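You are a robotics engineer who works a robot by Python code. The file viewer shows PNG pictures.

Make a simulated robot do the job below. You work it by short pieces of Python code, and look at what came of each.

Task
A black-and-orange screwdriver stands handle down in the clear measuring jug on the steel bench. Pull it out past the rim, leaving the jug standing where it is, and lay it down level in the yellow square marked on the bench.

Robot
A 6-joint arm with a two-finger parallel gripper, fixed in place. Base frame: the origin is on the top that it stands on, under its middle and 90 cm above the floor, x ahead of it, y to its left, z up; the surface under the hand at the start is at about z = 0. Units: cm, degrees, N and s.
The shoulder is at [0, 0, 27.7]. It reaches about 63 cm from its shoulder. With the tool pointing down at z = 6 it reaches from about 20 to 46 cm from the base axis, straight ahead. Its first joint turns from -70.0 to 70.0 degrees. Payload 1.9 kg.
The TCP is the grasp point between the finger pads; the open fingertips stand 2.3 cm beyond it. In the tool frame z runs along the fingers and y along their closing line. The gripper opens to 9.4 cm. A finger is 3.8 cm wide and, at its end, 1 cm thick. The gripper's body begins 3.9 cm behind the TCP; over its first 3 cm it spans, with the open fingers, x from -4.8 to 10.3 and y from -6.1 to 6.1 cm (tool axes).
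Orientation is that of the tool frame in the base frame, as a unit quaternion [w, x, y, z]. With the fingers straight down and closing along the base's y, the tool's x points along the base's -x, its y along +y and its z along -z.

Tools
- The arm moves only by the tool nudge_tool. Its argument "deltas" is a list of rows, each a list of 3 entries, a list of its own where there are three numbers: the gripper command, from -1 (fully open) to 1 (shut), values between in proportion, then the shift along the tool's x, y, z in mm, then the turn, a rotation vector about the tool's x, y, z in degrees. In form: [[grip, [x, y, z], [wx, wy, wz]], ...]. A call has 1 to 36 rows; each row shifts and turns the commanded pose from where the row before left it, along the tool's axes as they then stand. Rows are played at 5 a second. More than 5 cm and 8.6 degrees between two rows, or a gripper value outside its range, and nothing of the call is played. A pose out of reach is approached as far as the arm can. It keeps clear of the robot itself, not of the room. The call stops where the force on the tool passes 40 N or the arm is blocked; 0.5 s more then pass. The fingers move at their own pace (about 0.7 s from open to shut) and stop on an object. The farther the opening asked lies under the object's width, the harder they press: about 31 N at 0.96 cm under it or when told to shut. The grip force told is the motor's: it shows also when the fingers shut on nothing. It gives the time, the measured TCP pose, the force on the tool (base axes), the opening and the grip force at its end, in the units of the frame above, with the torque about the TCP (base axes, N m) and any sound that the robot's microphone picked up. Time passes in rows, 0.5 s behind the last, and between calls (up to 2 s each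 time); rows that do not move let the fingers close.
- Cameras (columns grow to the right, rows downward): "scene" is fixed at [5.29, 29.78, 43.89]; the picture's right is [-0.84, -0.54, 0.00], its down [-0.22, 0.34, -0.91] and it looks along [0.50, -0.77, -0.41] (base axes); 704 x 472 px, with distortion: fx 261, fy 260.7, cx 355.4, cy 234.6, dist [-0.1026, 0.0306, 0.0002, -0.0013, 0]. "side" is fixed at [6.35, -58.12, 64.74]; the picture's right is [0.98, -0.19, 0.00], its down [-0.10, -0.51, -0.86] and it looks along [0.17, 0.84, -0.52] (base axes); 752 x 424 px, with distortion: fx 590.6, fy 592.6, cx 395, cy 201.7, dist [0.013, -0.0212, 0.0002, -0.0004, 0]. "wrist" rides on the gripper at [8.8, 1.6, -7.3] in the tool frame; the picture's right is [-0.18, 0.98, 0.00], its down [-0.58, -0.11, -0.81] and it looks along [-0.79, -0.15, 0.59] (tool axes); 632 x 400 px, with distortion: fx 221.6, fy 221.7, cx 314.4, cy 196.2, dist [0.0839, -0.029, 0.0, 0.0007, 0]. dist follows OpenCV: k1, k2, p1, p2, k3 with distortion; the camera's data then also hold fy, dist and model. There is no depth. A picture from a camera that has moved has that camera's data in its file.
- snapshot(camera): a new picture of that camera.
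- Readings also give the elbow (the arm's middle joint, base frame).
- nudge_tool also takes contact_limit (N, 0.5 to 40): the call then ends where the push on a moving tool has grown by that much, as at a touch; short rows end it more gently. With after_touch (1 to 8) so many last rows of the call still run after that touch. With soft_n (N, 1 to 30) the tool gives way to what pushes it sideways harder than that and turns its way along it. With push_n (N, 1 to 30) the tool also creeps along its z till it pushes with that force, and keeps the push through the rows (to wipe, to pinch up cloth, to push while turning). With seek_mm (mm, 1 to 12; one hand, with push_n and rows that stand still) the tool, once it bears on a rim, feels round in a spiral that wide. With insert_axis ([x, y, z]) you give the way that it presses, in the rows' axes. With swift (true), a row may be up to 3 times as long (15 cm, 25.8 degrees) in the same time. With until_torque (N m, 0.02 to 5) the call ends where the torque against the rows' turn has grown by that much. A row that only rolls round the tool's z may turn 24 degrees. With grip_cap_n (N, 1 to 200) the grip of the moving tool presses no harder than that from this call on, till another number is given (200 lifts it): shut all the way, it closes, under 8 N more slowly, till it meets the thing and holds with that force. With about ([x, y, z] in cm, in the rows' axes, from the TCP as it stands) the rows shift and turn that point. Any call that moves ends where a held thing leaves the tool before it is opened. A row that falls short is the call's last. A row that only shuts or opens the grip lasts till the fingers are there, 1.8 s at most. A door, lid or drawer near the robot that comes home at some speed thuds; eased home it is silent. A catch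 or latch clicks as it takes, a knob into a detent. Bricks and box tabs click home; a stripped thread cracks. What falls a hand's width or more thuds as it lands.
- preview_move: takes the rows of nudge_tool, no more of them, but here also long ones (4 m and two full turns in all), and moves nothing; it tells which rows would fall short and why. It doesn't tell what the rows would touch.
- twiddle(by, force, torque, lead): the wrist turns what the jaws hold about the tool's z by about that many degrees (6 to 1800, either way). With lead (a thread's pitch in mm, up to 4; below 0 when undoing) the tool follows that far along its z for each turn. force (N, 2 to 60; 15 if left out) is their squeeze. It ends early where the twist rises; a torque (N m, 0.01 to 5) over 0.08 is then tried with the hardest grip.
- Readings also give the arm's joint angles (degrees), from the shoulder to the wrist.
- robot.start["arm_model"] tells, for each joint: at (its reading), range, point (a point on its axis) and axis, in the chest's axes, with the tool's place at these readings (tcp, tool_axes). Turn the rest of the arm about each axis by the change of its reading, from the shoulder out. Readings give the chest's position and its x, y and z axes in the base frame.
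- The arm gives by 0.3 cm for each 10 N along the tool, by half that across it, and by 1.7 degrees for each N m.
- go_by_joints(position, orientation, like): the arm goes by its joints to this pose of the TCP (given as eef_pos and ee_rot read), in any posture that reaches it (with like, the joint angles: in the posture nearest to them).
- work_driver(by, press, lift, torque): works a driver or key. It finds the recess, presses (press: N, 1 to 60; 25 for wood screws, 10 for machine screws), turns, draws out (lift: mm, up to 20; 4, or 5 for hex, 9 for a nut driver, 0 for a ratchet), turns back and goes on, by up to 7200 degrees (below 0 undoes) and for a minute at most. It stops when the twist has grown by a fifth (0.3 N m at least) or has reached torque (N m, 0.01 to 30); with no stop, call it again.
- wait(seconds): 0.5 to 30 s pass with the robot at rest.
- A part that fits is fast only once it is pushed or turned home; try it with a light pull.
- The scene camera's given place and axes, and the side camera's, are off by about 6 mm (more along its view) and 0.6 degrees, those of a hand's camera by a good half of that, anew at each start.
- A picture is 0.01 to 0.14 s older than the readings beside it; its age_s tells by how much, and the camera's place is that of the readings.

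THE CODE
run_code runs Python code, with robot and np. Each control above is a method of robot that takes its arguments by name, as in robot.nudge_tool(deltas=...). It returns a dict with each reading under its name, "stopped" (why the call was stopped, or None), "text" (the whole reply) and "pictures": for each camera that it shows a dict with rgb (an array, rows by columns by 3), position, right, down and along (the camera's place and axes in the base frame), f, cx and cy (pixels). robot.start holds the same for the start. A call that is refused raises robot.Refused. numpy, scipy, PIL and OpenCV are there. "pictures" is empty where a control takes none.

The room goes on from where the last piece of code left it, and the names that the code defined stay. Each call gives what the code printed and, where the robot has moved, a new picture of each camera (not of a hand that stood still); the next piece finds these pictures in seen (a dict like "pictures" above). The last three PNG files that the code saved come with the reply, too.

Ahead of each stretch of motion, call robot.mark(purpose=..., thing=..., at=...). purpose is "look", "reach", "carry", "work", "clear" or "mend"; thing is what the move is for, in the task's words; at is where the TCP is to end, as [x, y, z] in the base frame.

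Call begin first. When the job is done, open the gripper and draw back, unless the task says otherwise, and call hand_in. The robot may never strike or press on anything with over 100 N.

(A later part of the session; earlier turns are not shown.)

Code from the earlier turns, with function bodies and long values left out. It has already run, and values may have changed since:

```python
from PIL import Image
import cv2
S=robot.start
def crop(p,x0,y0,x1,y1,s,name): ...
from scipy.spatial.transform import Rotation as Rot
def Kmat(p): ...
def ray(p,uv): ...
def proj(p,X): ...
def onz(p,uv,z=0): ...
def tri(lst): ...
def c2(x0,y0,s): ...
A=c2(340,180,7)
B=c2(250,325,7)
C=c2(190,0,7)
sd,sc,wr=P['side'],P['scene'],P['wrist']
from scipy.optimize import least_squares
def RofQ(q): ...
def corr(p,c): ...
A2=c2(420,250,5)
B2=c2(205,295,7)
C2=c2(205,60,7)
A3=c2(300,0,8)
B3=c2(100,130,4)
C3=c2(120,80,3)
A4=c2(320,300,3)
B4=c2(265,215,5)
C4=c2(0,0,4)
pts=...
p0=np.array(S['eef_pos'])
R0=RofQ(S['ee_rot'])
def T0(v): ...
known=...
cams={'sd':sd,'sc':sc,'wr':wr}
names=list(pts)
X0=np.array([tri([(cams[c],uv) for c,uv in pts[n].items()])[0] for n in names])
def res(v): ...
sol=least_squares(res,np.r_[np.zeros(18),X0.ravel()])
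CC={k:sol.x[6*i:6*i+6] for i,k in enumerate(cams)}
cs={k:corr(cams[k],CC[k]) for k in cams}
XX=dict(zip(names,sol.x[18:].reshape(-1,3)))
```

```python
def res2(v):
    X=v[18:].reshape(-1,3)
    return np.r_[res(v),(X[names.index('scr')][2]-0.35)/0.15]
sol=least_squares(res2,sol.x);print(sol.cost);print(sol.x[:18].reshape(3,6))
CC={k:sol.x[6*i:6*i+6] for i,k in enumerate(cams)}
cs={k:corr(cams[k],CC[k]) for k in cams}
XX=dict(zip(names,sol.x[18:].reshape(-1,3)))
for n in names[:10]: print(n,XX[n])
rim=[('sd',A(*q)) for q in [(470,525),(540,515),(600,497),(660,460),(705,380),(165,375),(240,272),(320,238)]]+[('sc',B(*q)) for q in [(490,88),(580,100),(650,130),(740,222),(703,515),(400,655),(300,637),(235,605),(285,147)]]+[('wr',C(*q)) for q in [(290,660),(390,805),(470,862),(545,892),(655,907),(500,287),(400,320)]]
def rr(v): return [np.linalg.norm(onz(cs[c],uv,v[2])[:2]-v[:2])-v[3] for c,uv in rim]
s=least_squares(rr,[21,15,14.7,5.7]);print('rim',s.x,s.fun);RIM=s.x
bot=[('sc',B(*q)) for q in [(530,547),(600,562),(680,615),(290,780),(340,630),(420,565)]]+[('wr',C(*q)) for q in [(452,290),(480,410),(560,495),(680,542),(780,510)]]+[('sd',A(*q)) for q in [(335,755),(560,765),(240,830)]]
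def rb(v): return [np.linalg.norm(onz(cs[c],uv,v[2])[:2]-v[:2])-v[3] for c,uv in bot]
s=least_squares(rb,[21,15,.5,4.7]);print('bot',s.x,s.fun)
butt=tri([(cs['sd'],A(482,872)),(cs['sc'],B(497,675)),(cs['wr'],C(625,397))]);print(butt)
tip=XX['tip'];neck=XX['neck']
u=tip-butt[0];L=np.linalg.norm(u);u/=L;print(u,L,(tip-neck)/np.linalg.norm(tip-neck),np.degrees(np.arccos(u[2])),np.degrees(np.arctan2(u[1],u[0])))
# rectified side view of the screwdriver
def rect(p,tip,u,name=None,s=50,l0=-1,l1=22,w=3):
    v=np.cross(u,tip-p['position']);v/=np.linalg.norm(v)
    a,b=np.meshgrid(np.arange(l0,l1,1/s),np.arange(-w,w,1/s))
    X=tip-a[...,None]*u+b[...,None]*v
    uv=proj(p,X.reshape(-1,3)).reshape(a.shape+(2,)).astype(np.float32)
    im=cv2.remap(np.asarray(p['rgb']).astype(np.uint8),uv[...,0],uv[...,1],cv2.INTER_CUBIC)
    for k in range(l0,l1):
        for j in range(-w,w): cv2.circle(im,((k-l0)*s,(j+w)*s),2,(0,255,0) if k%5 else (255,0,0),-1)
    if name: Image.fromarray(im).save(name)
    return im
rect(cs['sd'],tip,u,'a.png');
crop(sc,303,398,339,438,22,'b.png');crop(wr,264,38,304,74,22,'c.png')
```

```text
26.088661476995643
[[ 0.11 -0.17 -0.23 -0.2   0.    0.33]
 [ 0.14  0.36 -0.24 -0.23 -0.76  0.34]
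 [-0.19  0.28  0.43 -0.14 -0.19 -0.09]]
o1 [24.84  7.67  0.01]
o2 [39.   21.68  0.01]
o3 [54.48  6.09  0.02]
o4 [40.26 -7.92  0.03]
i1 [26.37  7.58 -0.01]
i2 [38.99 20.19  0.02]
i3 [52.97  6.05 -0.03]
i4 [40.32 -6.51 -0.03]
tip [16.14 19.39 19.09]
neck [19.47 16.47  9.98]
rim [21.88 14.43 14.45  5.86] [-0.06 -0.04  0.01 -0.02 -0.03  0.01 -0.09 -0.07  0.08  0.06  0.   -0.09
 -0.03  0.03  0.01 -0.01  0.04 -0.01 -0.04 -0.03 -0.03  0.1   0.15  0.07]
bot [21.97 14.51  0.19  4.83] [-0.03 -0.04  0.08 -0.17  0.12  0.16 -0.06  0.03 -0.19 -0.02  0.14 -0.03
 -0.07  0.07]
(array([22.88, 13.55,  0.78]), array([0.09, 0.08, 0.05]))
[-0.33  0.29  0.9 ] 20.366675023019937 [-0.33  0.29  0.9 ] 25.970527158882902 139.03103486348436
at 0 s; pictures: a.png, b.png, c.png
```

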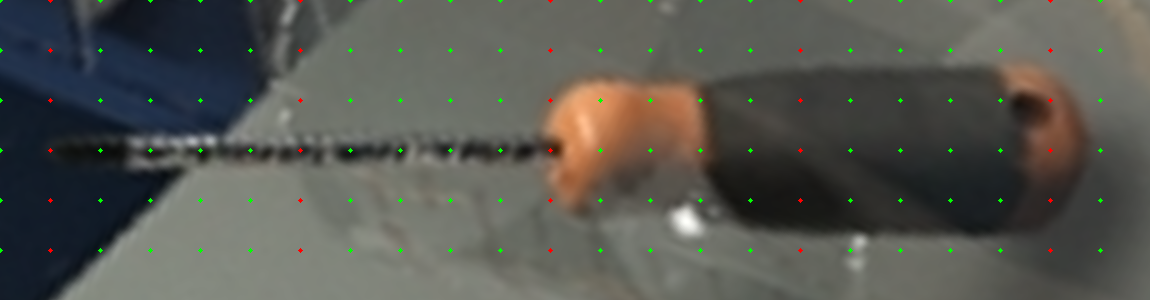

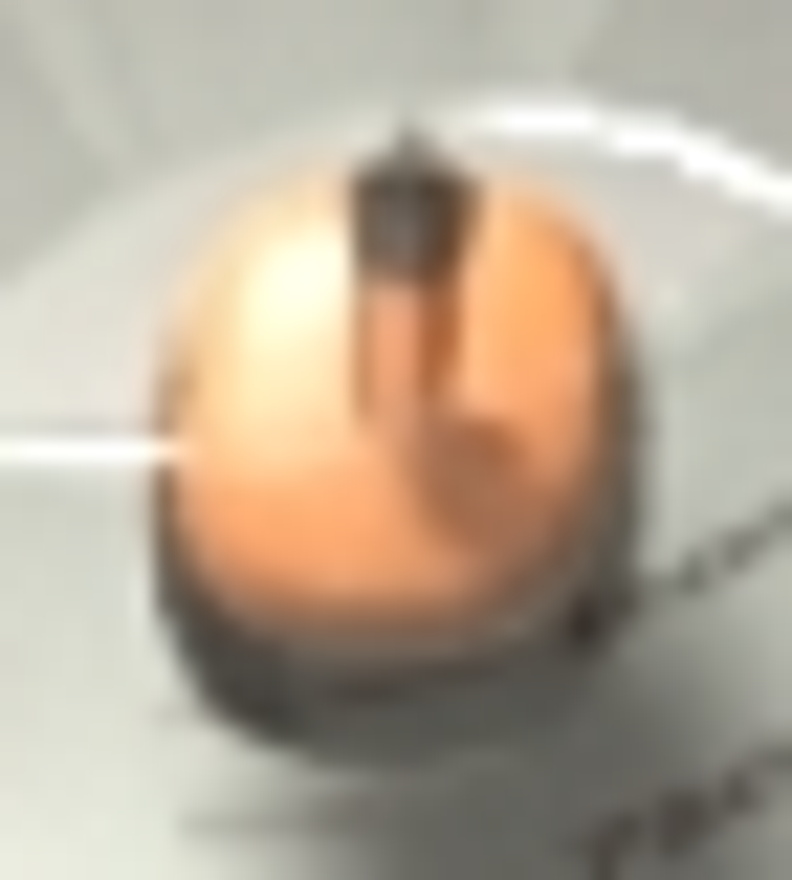

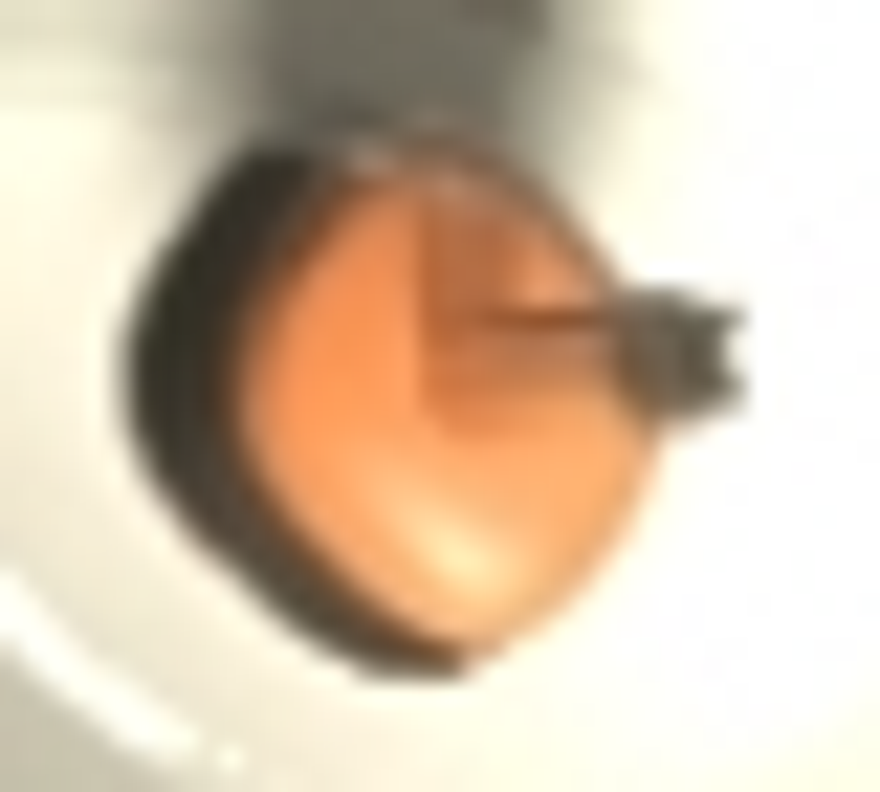

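```python
from scipy.spatial.transform import Slerp
AM=S['arm_model'];SH=np.array([0,0,27.7]);JI=[0,1,3,4,5,6]
def fk(q):
    Rr=np.eye(3);t=np.zeros(3);Pj=[]
    for k,i in enumerate(JI):
        a=np.array(AM['axis'][i]);a=a/np.linalg.norm(a);pt=np.array(AM['point'][i])
        Pj.append(Rr@pt+t+SH)
        Ri=Rot.from_rotvec(a*np.radians(q[k]-AM['at'][i])).as_matrix()
        t=t+Rr@(pt-Ri@pt);Rr=Rr@Ri
    return Rr@np.array(AM['tcp'])+t+SH,Rr@np.array(AM['tool_axes']).T,np.array(Pj)
def ik(p,Rm,q0):
    def f(q):
        a,b,_=fk(q);return np.r_[a-p,20*Rot.from_matrix(b.T@Rm).as_rotvec()]
    s=least_squares(f,q0);return s.x,np.linalg.norm(s.fun)
def rows_of(p,Rm,path):
    rows=[]
    for g,p2,R2 in path:
        rows.append([float(g),[float(x) for x in 10*Rm.T@(p2-p)],[float(x) for x in np.degrees(Rot.from_matrix(Rm.T@R2).as_rotvec())]])
        p,Rm=p2,R2
    return rows
def ss(t): t=np.clip(t,0,1);return t*t*(3-2*t)
def pose(r): return np.array(r['eef_pos'],float),RofQ(r['ee_rot'])
def gcmd(w): return 1-2*w/9.4
def grasp_pose(tip,u,s=2.2,d=1.1):
    y=np.cross([0,0,-1.],u);y/=np.linalg.norm(y);z=np.cross(u,y)
    return tip-s*u-d*z,np.stack([u,y,z],1)
pg,Rg=grasp_pose(tip,u);print(pg,Rg)
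ppre=pg-3.5*Rg[:,2]+0.8*Rg[:,0]
N=16;sl=Slerp([0,1],Rot.from_matrix([R0,Rg]))
ctrl=ppre-3.5*Rg[:,2]+np.array([0,0,4.])
path=[]
for i in range(1,N+1):
    t=ss(i/N)
    path.append((-1+(gcmd(4)+1)*min(1,i/8),(1-t)**2*p0+2*t*(1-t)*ctrl+t*t*ppre,sl(t).as_matrix()))
q=np.array(AM['at'])[JI]
for g,p,Rm in path+[(0,pg,Rg),(0,pg+[0,0,9],Rg),(0,pg+[0,0,18],Rg)]:
    q,e=ik(p,Rm,q);print(p,q,round(e,3),'tip in tool',Rm.T@(tip-p),'wrist',fk(q)[2][4])
rows1=rows_of(p0,R0,path)
print(max(np.linalg.norm(r[2]) for r in rows1))
print(robot.preview_move(deltas=rows1)['text'])
ctr=np.mean([XX[k] for k in ['o1','o2','o3','o4']],0);dg=XX['i2']-XX['i4'];dg[2]=0;dg/=np.linalg.norm(dg);print(ctr,dg)
Rf=np.stack([dg,np.cross([0,0,-1.],dg),[0,0,-1.]],1);pf=ctr+dg*(10.3-2.2)+[0,0,2.6]
print(pf,ik(pf,Rf,q))
```

```text
[17.62 18.11 17.59] [[-0.33  0.66 -0.68]
 [ 0.29  0.76  0.59]
 [ 0.9   0.   -0.44]]
[15.1  21.51 36.86] [-54.33   7.96  86.98 -31.18 102.95  22.52] 0.0 tip in tool [-1.34 -2.23 17.73] wrist [15.37 21.4  53.55]
[15.54 21.06 36.12] [-51.71   8.07  88.96 -28.3  100.99  21.7 ] 0.0 tip in tool [-1.5  -1.96 16.95] wrist [16.37 20.73 52.8 ]
[16.18 20.38 35.01] [-47.79   8.55  91.68 -24.16  98.42  20.11] 0.0 tip in tool [-1.66 -1.56 15.78] wrist [17.87 19.69 51.61]
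[16.95 19.58 33.6 ] [-42.99   9.71  94.62 -19.31  95.87  17.67] 0.0 tip in tool [-1.73 -1.07 14.39] wrist [19.72 18.38 50.03]
[17.75 18.73 32.01] [-37.8   11.72  97.35 -14.27  93.82  14.5 ] 0.0 tip in tool [-1.65 -0.56 12.92] wrist [21.76 16.88 48.11]
[18.52 17.91 30.31] [-32.66  14.61  99.61  -9.42  92.53  10.94] 0.0 tip in tool [-1.4  -0.09 11.48] wrist [23.84 15.28 45.92]
[19.19 17.19 28.6 ] [-27.9   18.27 101.3   -5.    92.07   7.33] 0.0 tip in tool [-1.02  0.29 10.17] wrist [25.8  13.66 43.52]
[19.72 16.6  26.93] [-23.74  22.44 102.45  -1.09  92.33   3.97] 0.0 tip in tool [-0.56  0.54  9.03] wrist [27.53 12.11 40.99]
[20.08 16.18 25.37] [-20.27  26.83 103.22   2.36  93.13   1.03] 0.0 tip in tool [-0.08  0.65  8.06] wrist [28.94 10.69 38.42]
[20.28 15.93 23.97] [-17.5   31.15 103.79   5.41  94.23  -1.45] 0.0 tip in tool [0.35 0.64 7.24] wrist [30.    9.46 35.91]
[20.32 15.84 22.75] [-15.39  35.16 104.3    8.14  95.42  -3.49] 0.0 tip in tool [0.7  0.54 6.53] wrist [30.69  8.44 33.55]
[20.24 15.87 21.73] [-13.85  38.7  104.84  10.57  96.56  -5.15] 0.0 tip in tool [0.97 0.4  5.92] wrist [31.06  7.66 31.44]
[20.09 15.98 20.92] [-12.81  41.63 105.42  12.67  97.54  -6.49] 0.0 tip in tool [1.17 0.25 5.4 ] wrist [31.18  7.09 29.67]
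[19.91 16.12 20.33] [-12.16  43.84 105.95  14.34  98.29  -7.5 ] 0.0 tip in tool [1.3  0.12 4.98] wrist [31.17  6.71 28.32]
[19.78 16.24 19.97] [-11.81  45.25 106.35  15.44  98.77  -8.16] 0.0 tip in tool [1.37 0.03 4.7 ] wrist [31.1   6.5  27.46]
[19.73 16.28 19.85] [-11.7   45.74 106.5   15.83  98.94  -8.39] 0.0 tip in tool [ 1.4 -0.   4.6] wrist [31.07  6.43 27.15]
[17.62 18.11 17.59] [-15.93  48.21 111.55  24.04  90.7   -9.48] 0.0 tip in tool [ 2.2 -0.   1.1] wrist [28.95  8.27 24.9 ]
[17.62 18.11 26.59] [-15.93  31.87 109.86  15.2  106.29  -2.44] 0.0 tip in tool [-5.89 -0.    5.04] wrist [28.95  8.27 33.9 ]
[17.62 18.11 35.59] [-15.94  20.68  99.37   4.96 127.42   2.44] 0.0 tip in tool [-13.98  -0.     8.98] wrist [28.95  8.27 42.9 ]
6.957340902393731
every row is in reach
[39.64  6.88  0.02] [-0.05  1.    0.  ]
[39.24 14.97  2.62] (array([-20.89,  76.31,  57.  , -14.44,  54.47,  93.58]), np.float64(1.086497167066342e-08))
at 0 s; pictures: scene, wrist, side
```

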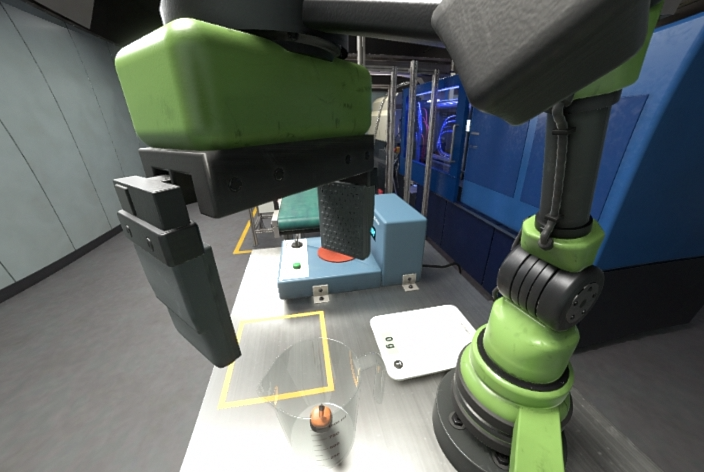

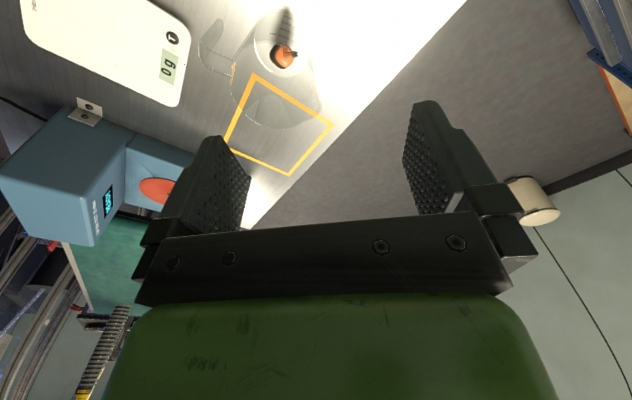

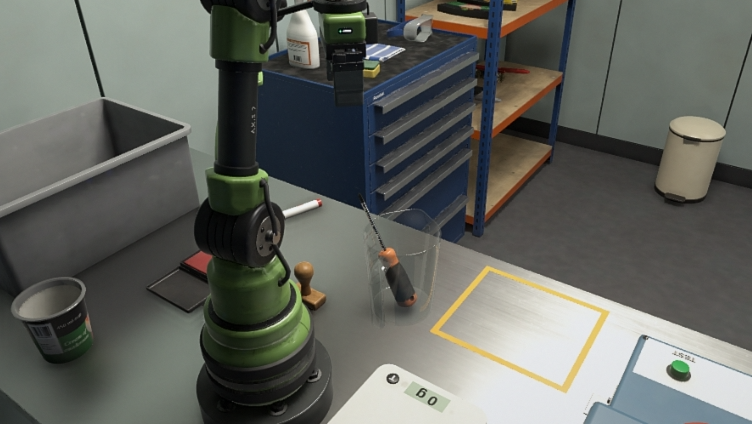

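```python
robot.mark(purpose="reach",thing="black-and-orange screwdriver",at=[float(x) for x in pg])
r=robot.nudge_tool(deltas=rows1)
print(r['text'])
p1,R1=pose(r);print(p1-ppre,np.degrees(Rot.from_matrix(R1.T@Rg).as_rotvec()))
```

```text
t: 3.6
eef_pos: [19.81, 16.24, 19.91]
ee_rot: [-0.496, 0.297, 0.795, 0.185]
ft_force: [0.2, 0.8, -0.2]
wrist_torque: [0.0, 0.02, 0.03]
opening: 4.01
gripper_force: 0.1
joint angles: [-11.7, 45.5, 0.0, 106.6, 15.8, 98.9, -8.2]
elbow: [19.63, 4.12, 44.14]
joints allow a turn about the tool's z of: [180.0, -160.0]
chest position: [0.03, -0.08, 27.68]
chest axes: [[1.0, 0.0, 0.0], [0.0, 1.0, 0.0], [0.0, 0.0, 1.0]]
[ 0.08 -0.04  0.06] [-0.03  0.12 -0.02]
at 4 s; pictures: scene, wrist, side
```

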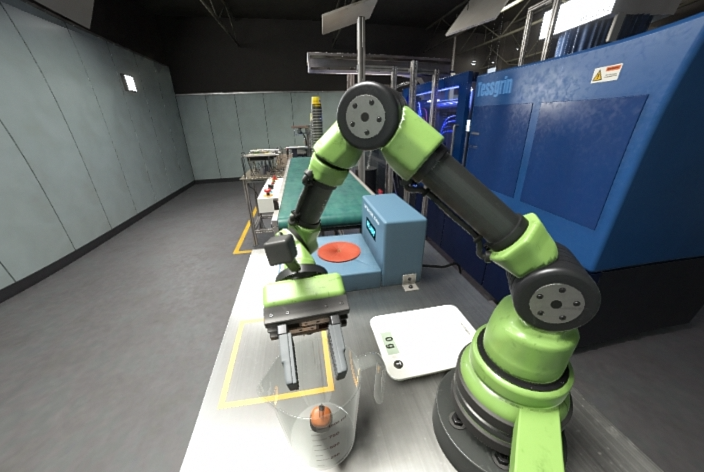

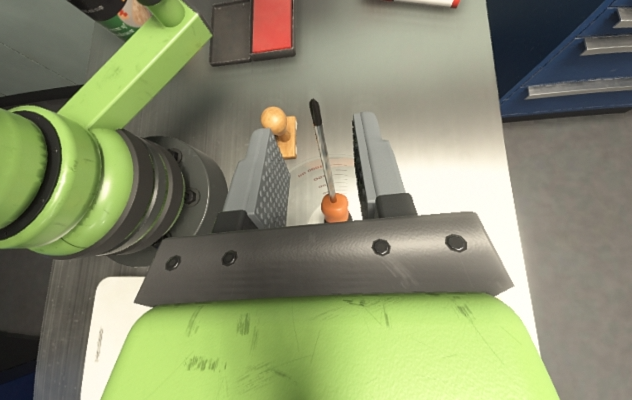

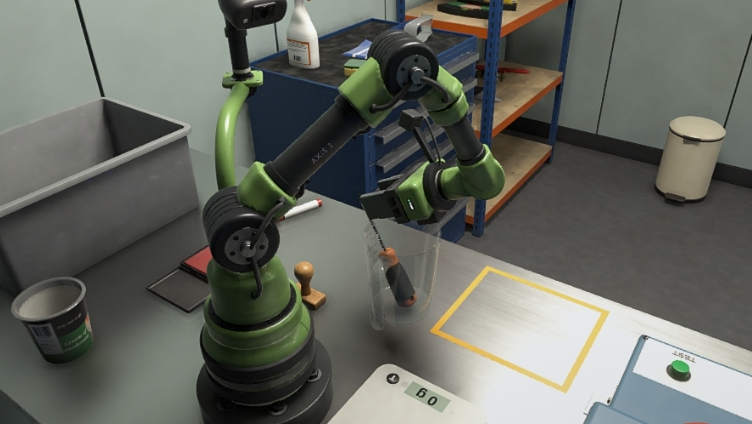

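```python
w1=corr(seen['wrist'],CC['wr']);sc1=corr(seen['scene'],CC['sc']);sd1=corr(seen['side'],CC['sd'])
def over(p,X,x0,y0,x1,y1,s,name):
    im=np.array(Image.fromarray(np.asarray(p['rgb']).astype(np.uint8)).crop((x0,y0,x1,y1)).resize(((x1-x0)*s,(y1-y0)*s),Image.BICUBIC))
    for a,b in proj(p,np.array(X)):
        cv2.circle(im,(int(round((a-x0+.5)*s-.5)),int(round((b-y0+.5)*s-.5))),3,(255,0,255),-1)
    Image.fromarray(im).save(name)
def fing(p,Rm,w): return [p+Rm@np.array([a,b*w/2,2.3]) for a in(-1.85,1.85) for b in(-1,1)]
rimpts=[np.array([RIM[0]+RIM[3]*np.cos(a),RIM[1]+RIM[3]*np.sin(a),RIM[2]]) for a in np.linspace(0,2*np.pi,24,endpoint=False)]
Xs=[tip,neck]+fing(p1,R1,4.01)+rimpts
over(w1,Xs,240,85,400,235,7,'a.png');over(sc1,Xs,255,310,375,440,8,'b.png');over(sd1,Xs,345,160,465,280,8,'c.png')
```

```text
at 4 s; pictures: a.png, b.png, c.png
```

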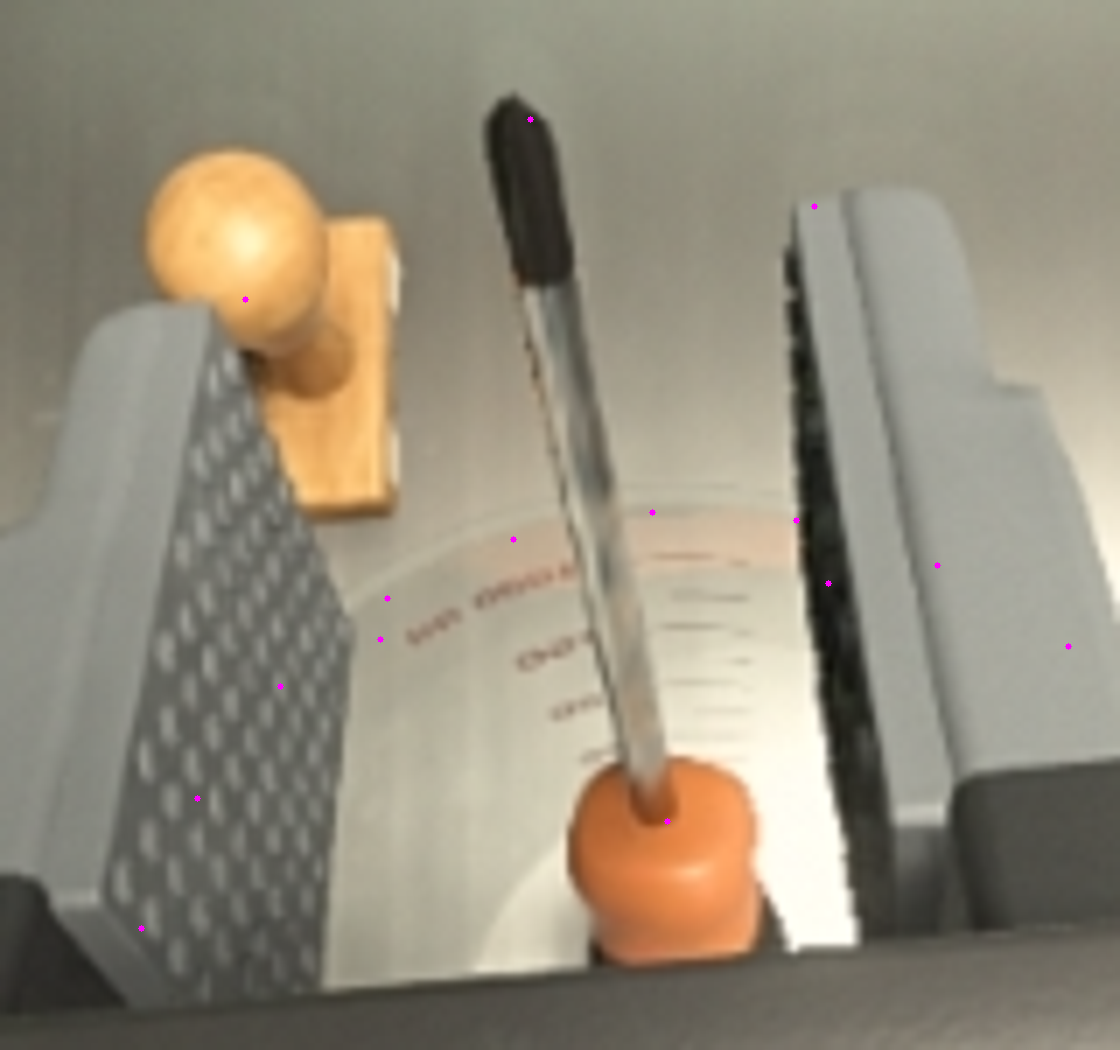

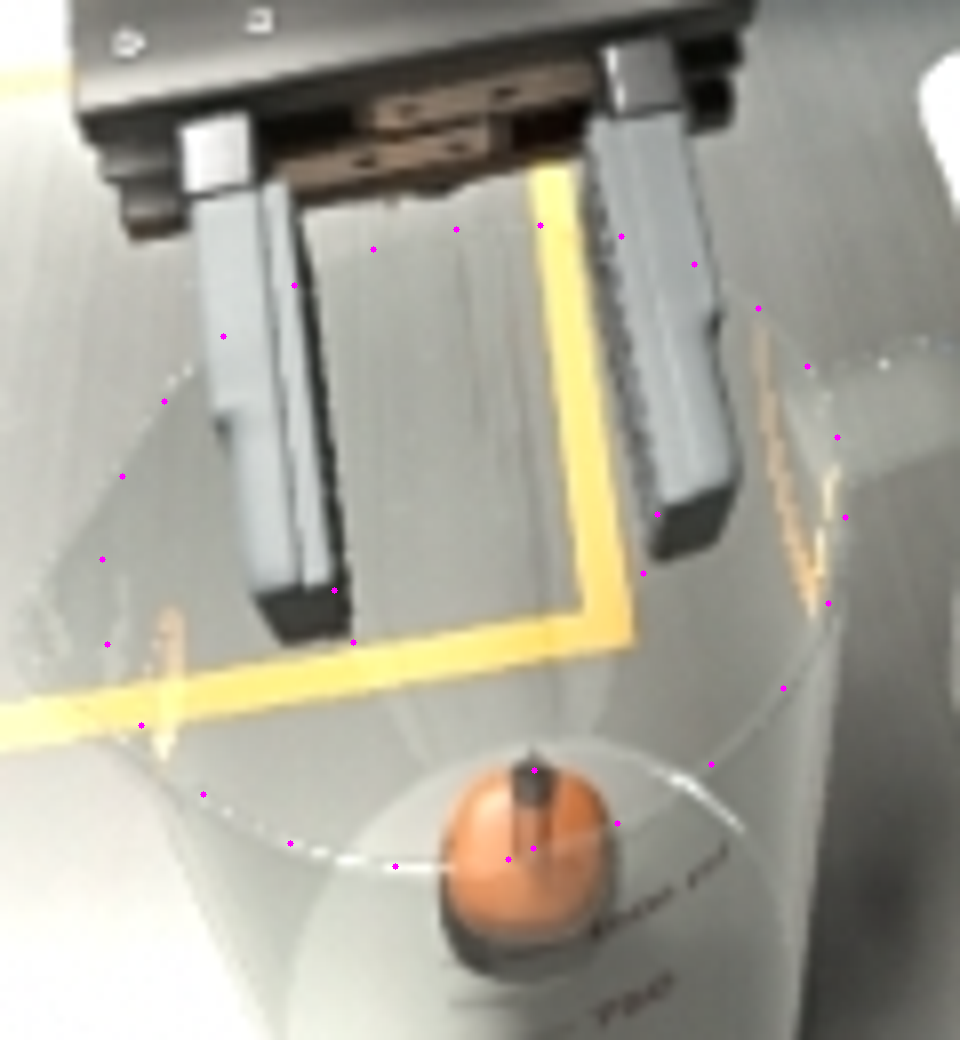

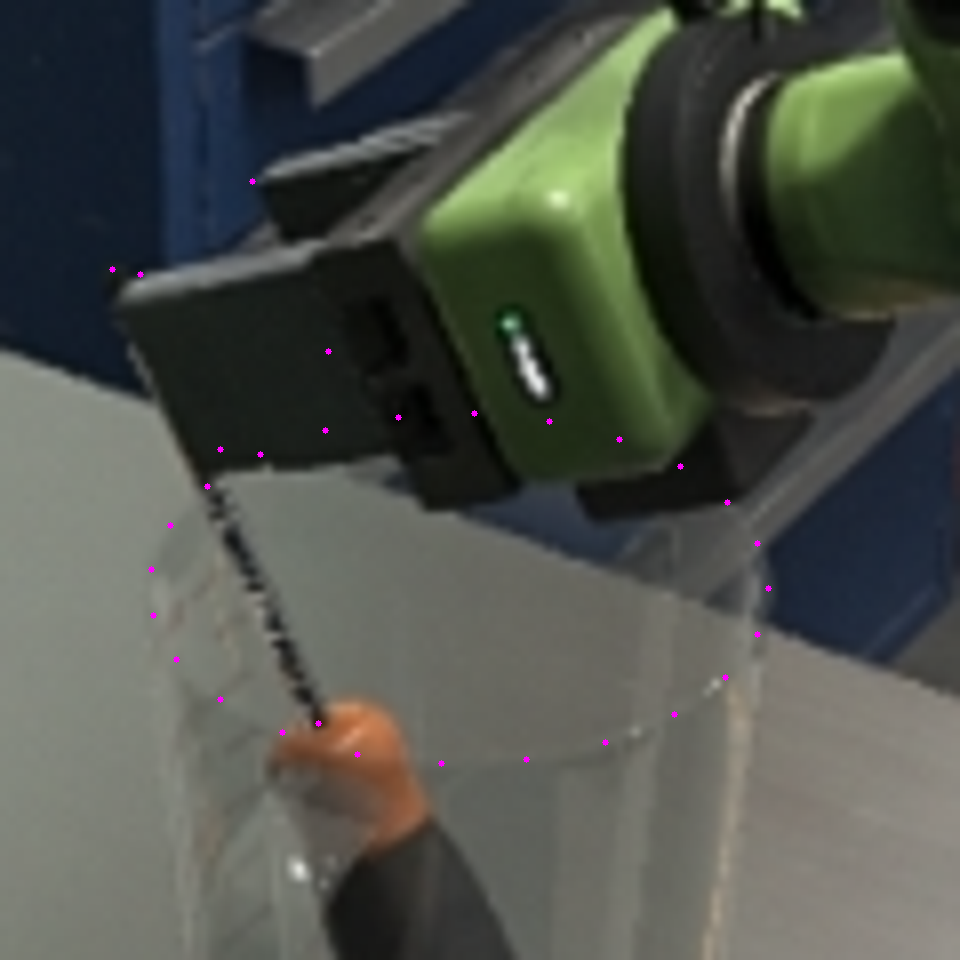

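```python
path=[];N=6
for i in range(1,N+1):
    t=ss(i/N);path.append((gcmd(4-1.5*i/N),ppre+(pg-ppre)*t,Rg))
path+=[(1,pg,Rg)]*3
r=robot.nudge_tool(deltas=rows_of(ppre,Rg,path))
print(r['text'])
p2,R2=pose(r);print(p2-pg,np.degrees(Rot.from_matrix(R2.T@Rg).as_rotvec()))
```

```text
t: 6.1
eef_pos: [17.66, 18.06, 17.57]
ee_rot: [-0.496, 0.297, 0.795, 0.185]
ft_force: [-0.8, 0.2, 1.0]
mean force: [-0.28, 0.0, -0.07]
wrist_torque: [0.04, 0.02, 0.01]
opening: 0.55
gripper_force: 30.8
joint angles: [-16.0, 48.2, 0.0, 111.5, 24.1, 90.7, -9.4]
elbow: [19.89, 5.77, 42.92]
joints allow a turn about the tool's z of: [180.0, -160.0]
chest position: [0.03, -0.08, 27.68]
chest axes: [[1.0, 0.0, 0.0], [0.0, 1.0, 0.0], [0.0, 0.0, 1.0]]
[ 0.04 -0.05 -0.02] [-0.03  0.12 -0.02]
at 6 s; pictures: scene, wrist, side
```

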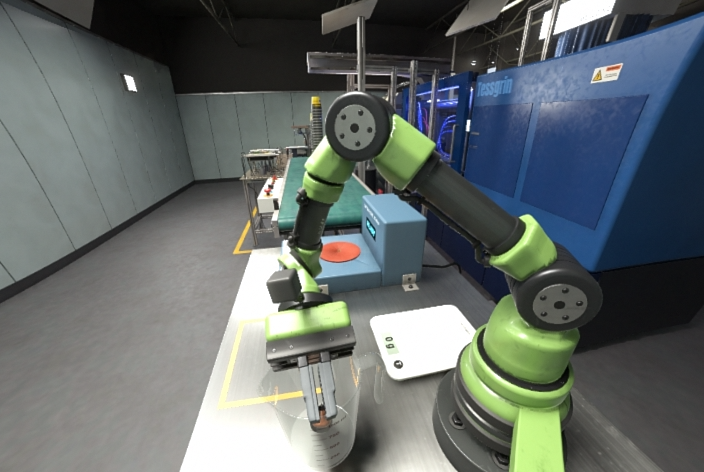

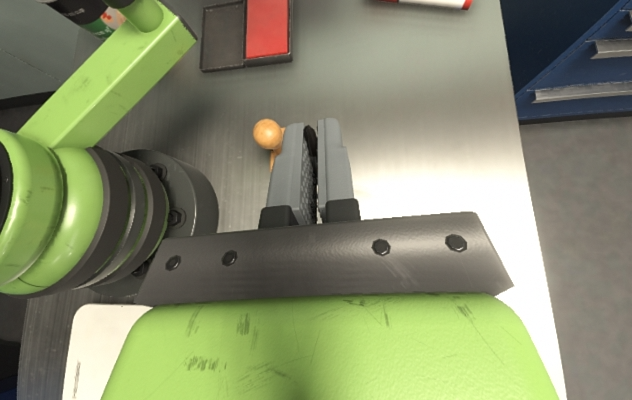

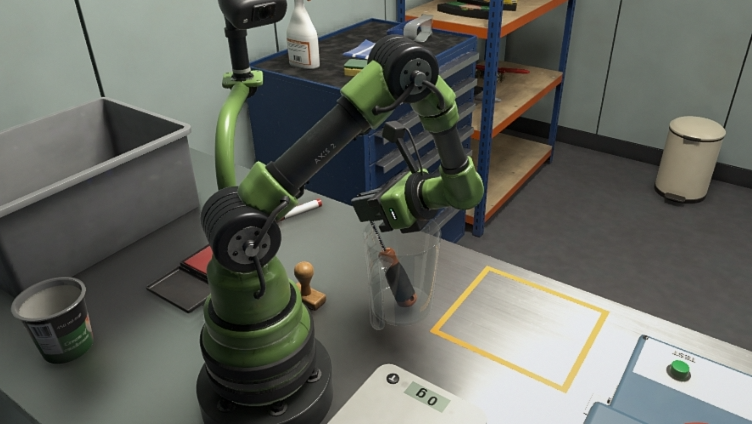

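```python
G2=seen
pl=pg+np.array([0.8,-0.7,17.5])
robot.mark(purpose="carry",thing="black-and-orange screwdriver, out past the rim of the jug",at=[float(x) for x in pl])
N=12
path=[(1,pg+(pl-pg)*ss(i/N),Rg) for i in range(1,N+1)]
r=robot.nudge_tool(deltas=rows_of(pg,Rg,path))
print(r['text'])
p3,R3=pose(r);print(p3-pl,np.degrees(Rot.from_matrix(R3.T@Rg).as_rotvec()))
```

```text
t: 8.9
eef_pos: [18.44, 17.52, 35.23]
ee_rot: [-0.496, 0.298, 0.794, 0.185]
ft_force: [0.2, 0.2, -0.4]
wrist_torque: [0.0, 0.02, 0.01]
opening: 0.55
gripper_force: 30.9
joint angles: [-14.4, 22.4, 0.0, 98.0, 3.1, 128.7, 0.6]
elbow: [11.79, 3.02, 50.52]
joints allow a turn about the tool's z of: [170.0, -170.0]
chest position: [0.03, -0.08, 27.68]
chest axes: [[1.0, 0.0, 0.0], [0.0, 1.0, 0.0], [0.0, 0.0, 1.0]]
[0.02 0.11 0.14] [ 0.05  0.08 -0.14]
at 9 s; pictures: scene, wrist, side
```

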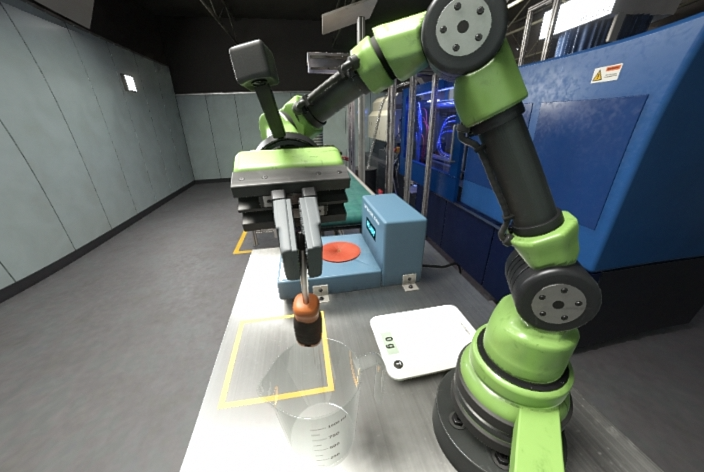

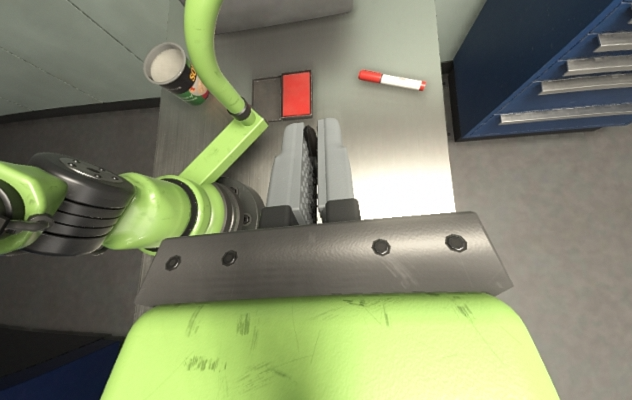

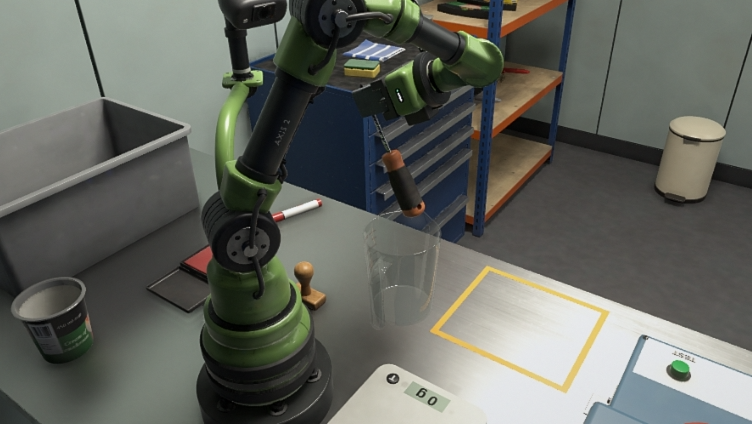

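```python
G3=seen
sd3=corr(seen['side'],CC['sd']);sc3=corr(seen['scene'],CC['sc'])
tipT=np.array([2.2,0,1.1])
rect(sd3,p3+R3@tipT,R3[:,0],'a.png')
over(sc3,[p3+R3@(tipT-[k,0,0]) for k in (0,4,10,20.6)]+fing(p3,R3,.55),260,180,350,360,6,'b.png')
def jugdist(X):
    X=np.atleast_2d(X)
    out=[]
    for c,rad in [(RIM[:2],6.0),(np.array([25.3,19.3]),1.5),(np.array([16.5,8.5]),2.5)]:
        d=np.maximum(np.linalg.norm(X[:,:2]-c,axis=1)-rad,0);h=np.maximum(X[:,2]-14.7,0)
        out.append(np.hypot(d,h).min())
    return min(out)
body=np.array([[a,b,c] for a in np.linspace(-4.8,10.3,6) for b in(-6.1,0,6.1) for c in(-3.9,-7,-11)]+[[a,b,2.3] for a in(-1.9,1.9) for b in (-1.5,1.5)])
shaft=np.array([tipT-[k,0,0] for k in np.linspace(0,19.5,15)])
ph=pf+[0,0,2.5]
N=22;sl=Slerp([0,1],Rot.from_matrix([Rg,Rf]))
c1=pl+np.array([14,-2.5,0.]);c2_=ph+np.array([0.5,0,22.])
path=[];q=np.array(r['joint angles'])[JI]
for i in range(1,N+1):
    t=ss(i/N)
    p=(1-t)**3*pl+3*t*(1-t)**2*c1+3*t*t*(1-t)*c2_+t**3*ph;Rm=sl(ss(i/(N-4))).as_matrix()
    path.append((1,p,Rm));q,e=ik(p,Rm,q)
    print(p,q,'butt',p+Rm@shaft[-1],'jug: %.1f %.1f'%(jugdist(p+body@Rm.T),jugdist(p+shaft@Rm.T)-1.7))
rows3=rows_of(pl,Rg,path)
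print(max(np.linalg.norm(x[1]) for x in rows3),max(np.linalg.norm(x[2]) for x in rows3))
print(robot.preview_move(deltas=rows3+[[1,[0,0,28],[0,0,0]]])['text'])
```

```text
[18.67 17.37 35.09] [-14.11  22.49  97.54   2.86 128.56   1.01] butt [23.69 12.87 19.12] jug: 17.7 2.7
[19.38 17.24 35.08] [-13.69  22.97  95.57   2.39 128.15   3.05] butt [24.52 12.24 19.3 ] jug: 17.6 2.9
[20.49 17.05 35.03] [-13.12  23.8   92.48   1.64 127.44   6.24] butt [25.78 11.26 19.57] jug: 17.5 3.2
[21.92 16.82 34.91] [-12.54  25.01  88.5    0.64 126.37  10.38] butt [27.38 10.   19.93] jug: 17.3 3.6
[23.59 16.55 34.67] [-12.09  26.59  83.87  -0.6  124.89  15.29] butt [29.17  8.55 20.34] jug: 17.0 4.9
[25.41 16.28 34.26] [-11.86  28.52  78.89  -2.09 122.94  20.77] butt [31.04  6.98 20.76] jug: 16.5 6.7
[27.3  16.02 33.64] [-11.9   30.74  73.92  -3.82 120.46  26.68] butt [32.89  5.38 21.15] jug: 15.8 8.7
[29.2  15.78 32.77] [-12.26  33.16  69.32  -5.72 117.36  32.88] butt [34.61  3.83 21.44] jug: 15.2 10.3
[31.03 15.57 31.61] [-12.9   35.68  65.47  -7.7  113.52  39.29] butt [36.13  2.39 21.57] jug: 14.2 11.4
[32.73 15.39 30.14] [-13.79  38.23  62.67  -9.63 108.87  45.89] butt [37.4   1.12 21.48] jug: 13.2 11.8
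[34.27 15.25 28.36] [-14.87  40.78  61.07 -11.41 103.39  52.66] butt [38.4   0.06 21.11] jug: 12.1 11.7
[35.6  15.15 26.27] [-16.06  43.37  60.57 -13.    97.23  59.54] butt [39.13 -0.77 20.4 ] jug: 11.0 11.1
[36.71 15.08 23.9 ] [-17.28  46.1   60.9  -14.41  90.69  66.43] butt [39.61 -1.39 19.33] jug: 10.0 10.2
[37.6  15.03 21.32] [-18.43  49.07  61.66 -15.67  84.14  73.12] butt [39.87 -1.81 17.89] jug: 9.3 9.4
[38.27 15.   18.58] [-19.45  52.36  62.43 -16.75  77.92  79.32] butt [39.98 -2.08 16.12] jug: 9.0 9.0
[38.74 14.98 15.8 ] [-20.25  55.92  62.91 -17.53  72.31  84.67] butt [40.   -2.22 14.07] jug: 7.0 9.1
[39.03 14.97 13.08] [-20.76  59.63  62.92 -17.79  67.48  88.67] butt [40.   -2.29 11.82] jug: 5.6 9.5
[39.19 14.97 10.55] [-20.91  63.3   62.43 -17.22  63.56  90.82] butt [40.06 -2.31  9.45] jug: 5.3 9.6
[39.25 14.97  8.36] [-20.88  66.64  61.6  -16.27  60.53  91.74] butt [40.12 -2.31  7.26] jug: 5.3 9.7
[39.26 14.97  6.63] [-20.88  69.37  60.69 -15.6   58.35  92.41] butt [40.13 -2.31  5.53] jug: 5.3 9.7
[39.25 14.97  5.51] [-20.88  71.19  59.97 -15.21  57.04  92.81] butt [40.11 -2.31  4.41] jug: 5.3 9.7
[39.24 14.97  5.12] [-20.89  71.84  59.69 -15.08  56.59  92.95] butt [40.1  -2.31  4.02] jug: 5.3 9.7
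28.22290339733802 6.429510868053879
every row is in reach
at 9 s; pictures: scene, wrist, side, a.png, b.png
```

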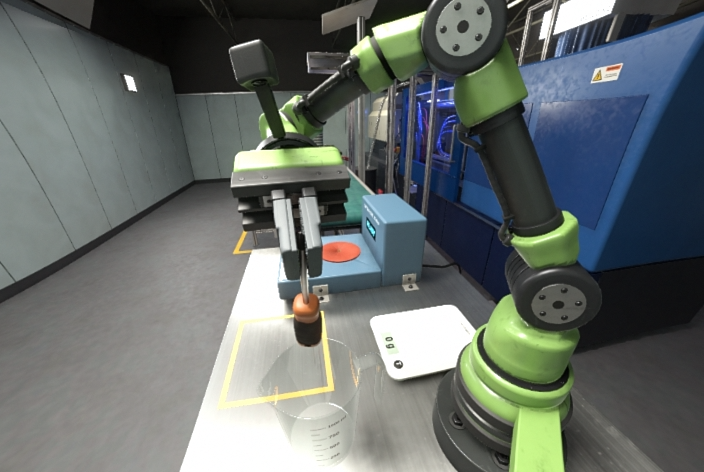

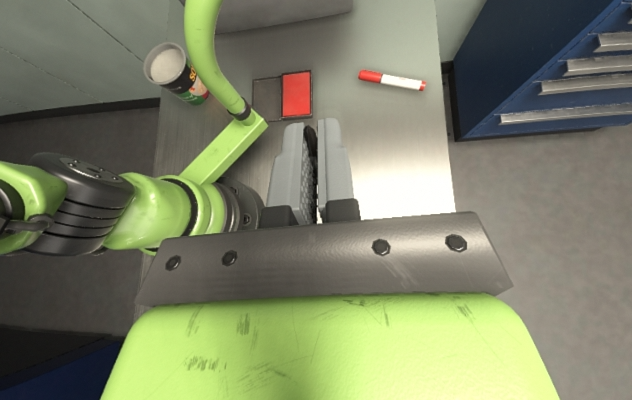

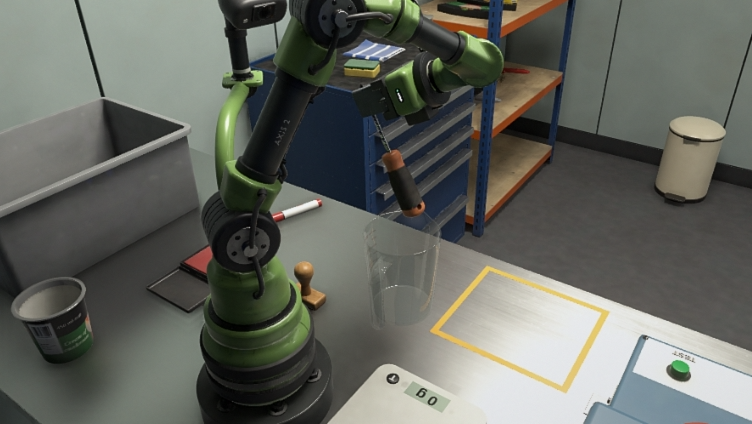

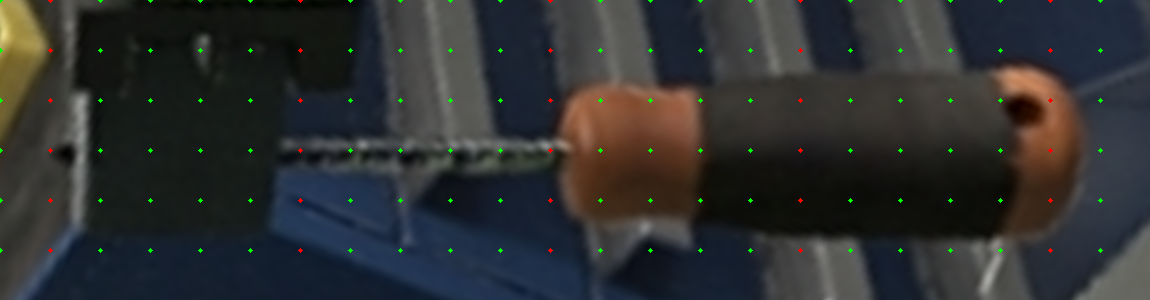

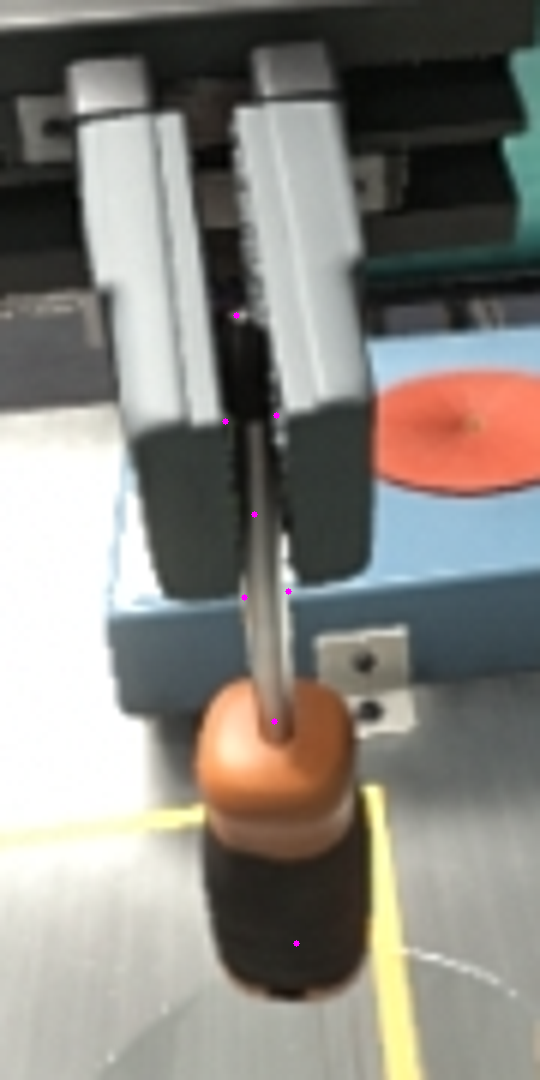

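```python
robot.mark(purpose="carry",thing="black-and-orange screwdriver, to lie level in the yellow square",at=[float(x) for x in pf])
r=robot.nudge_tool(deltas=rows3)
print(r['text'])
p4,R4=pose(r);print(p4-ph,np.degrees(Rot.from_matrix(R4.T@Rf).as_rotvec()))
```

```text
t: 13.8
eef_pos: [39.29, 14.95, 5.28]
ee_rot: [0.002, 0.69, 0.724, 0.002]
ft_force: [0.2, 0.5, -1.2]
wrist_torque: [0.05, 0.02, -0.03]
opening: 0.55
gripper_force: 30.8
joint angles: [-20.9, 71.9, 0.0, 59.6, -15.1, 56.3, 93.2]
elbow: [23.94, 8.99, 33.36]
joints allow a turn about the tool's z of: [80.0, -260.0]
chest position: [0.03, -0.08, 27.68]
chest axes: [[1.0, 0.0, 0.0], [0.0, 1.0, 0.0], [0.0, 0.0, 1.0]]
[ 0.05 -0.02  0.16] [ 0.32  0.01 -0.11]
at 14 s; pictures: scene, wrist, side
```

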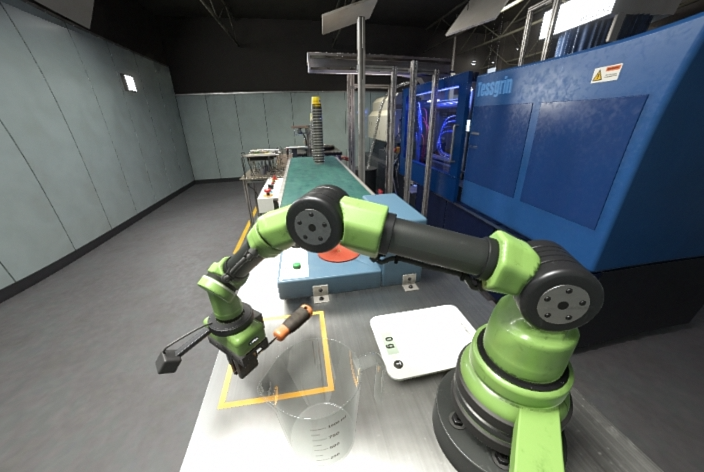

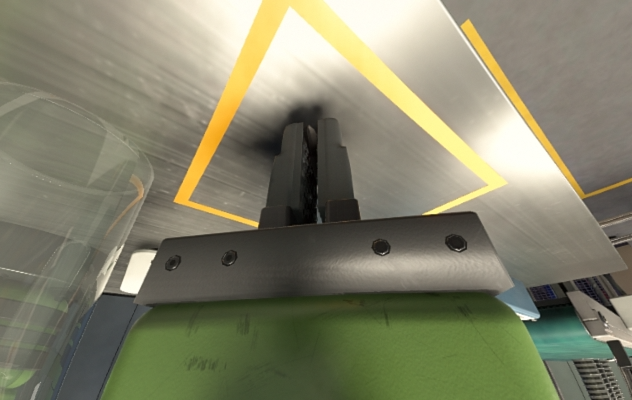

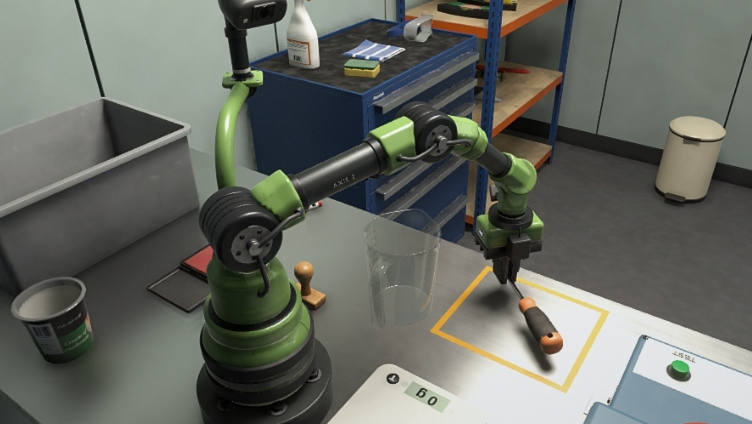

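```python
sd4=corr(seen['side'],CC['sd']);sc4=corr(seen['scene'],CC['sc']);w4=corr(seen['wrist'],CC['wr'])
t4=p4+R4@tipT
Image.fromarray(np.vstack([rect(sd4,t4,R4[:,0],l1=24),rect(sc4,t4,R4[:,0],l1=24)])).save('a.png')
over(w4,[XX[k] for k in names[:8]],150,0,530,240,3,'b.png')
over(sd4,[p4+R4@(tipT-[k,0,0]) for k in (4,10.2,20.6)]+fing(p4,R4,.55),480,250,590,380,8,'c.png')
```

```text
at 14 s; pictures: a.png, b.png, c.png
```

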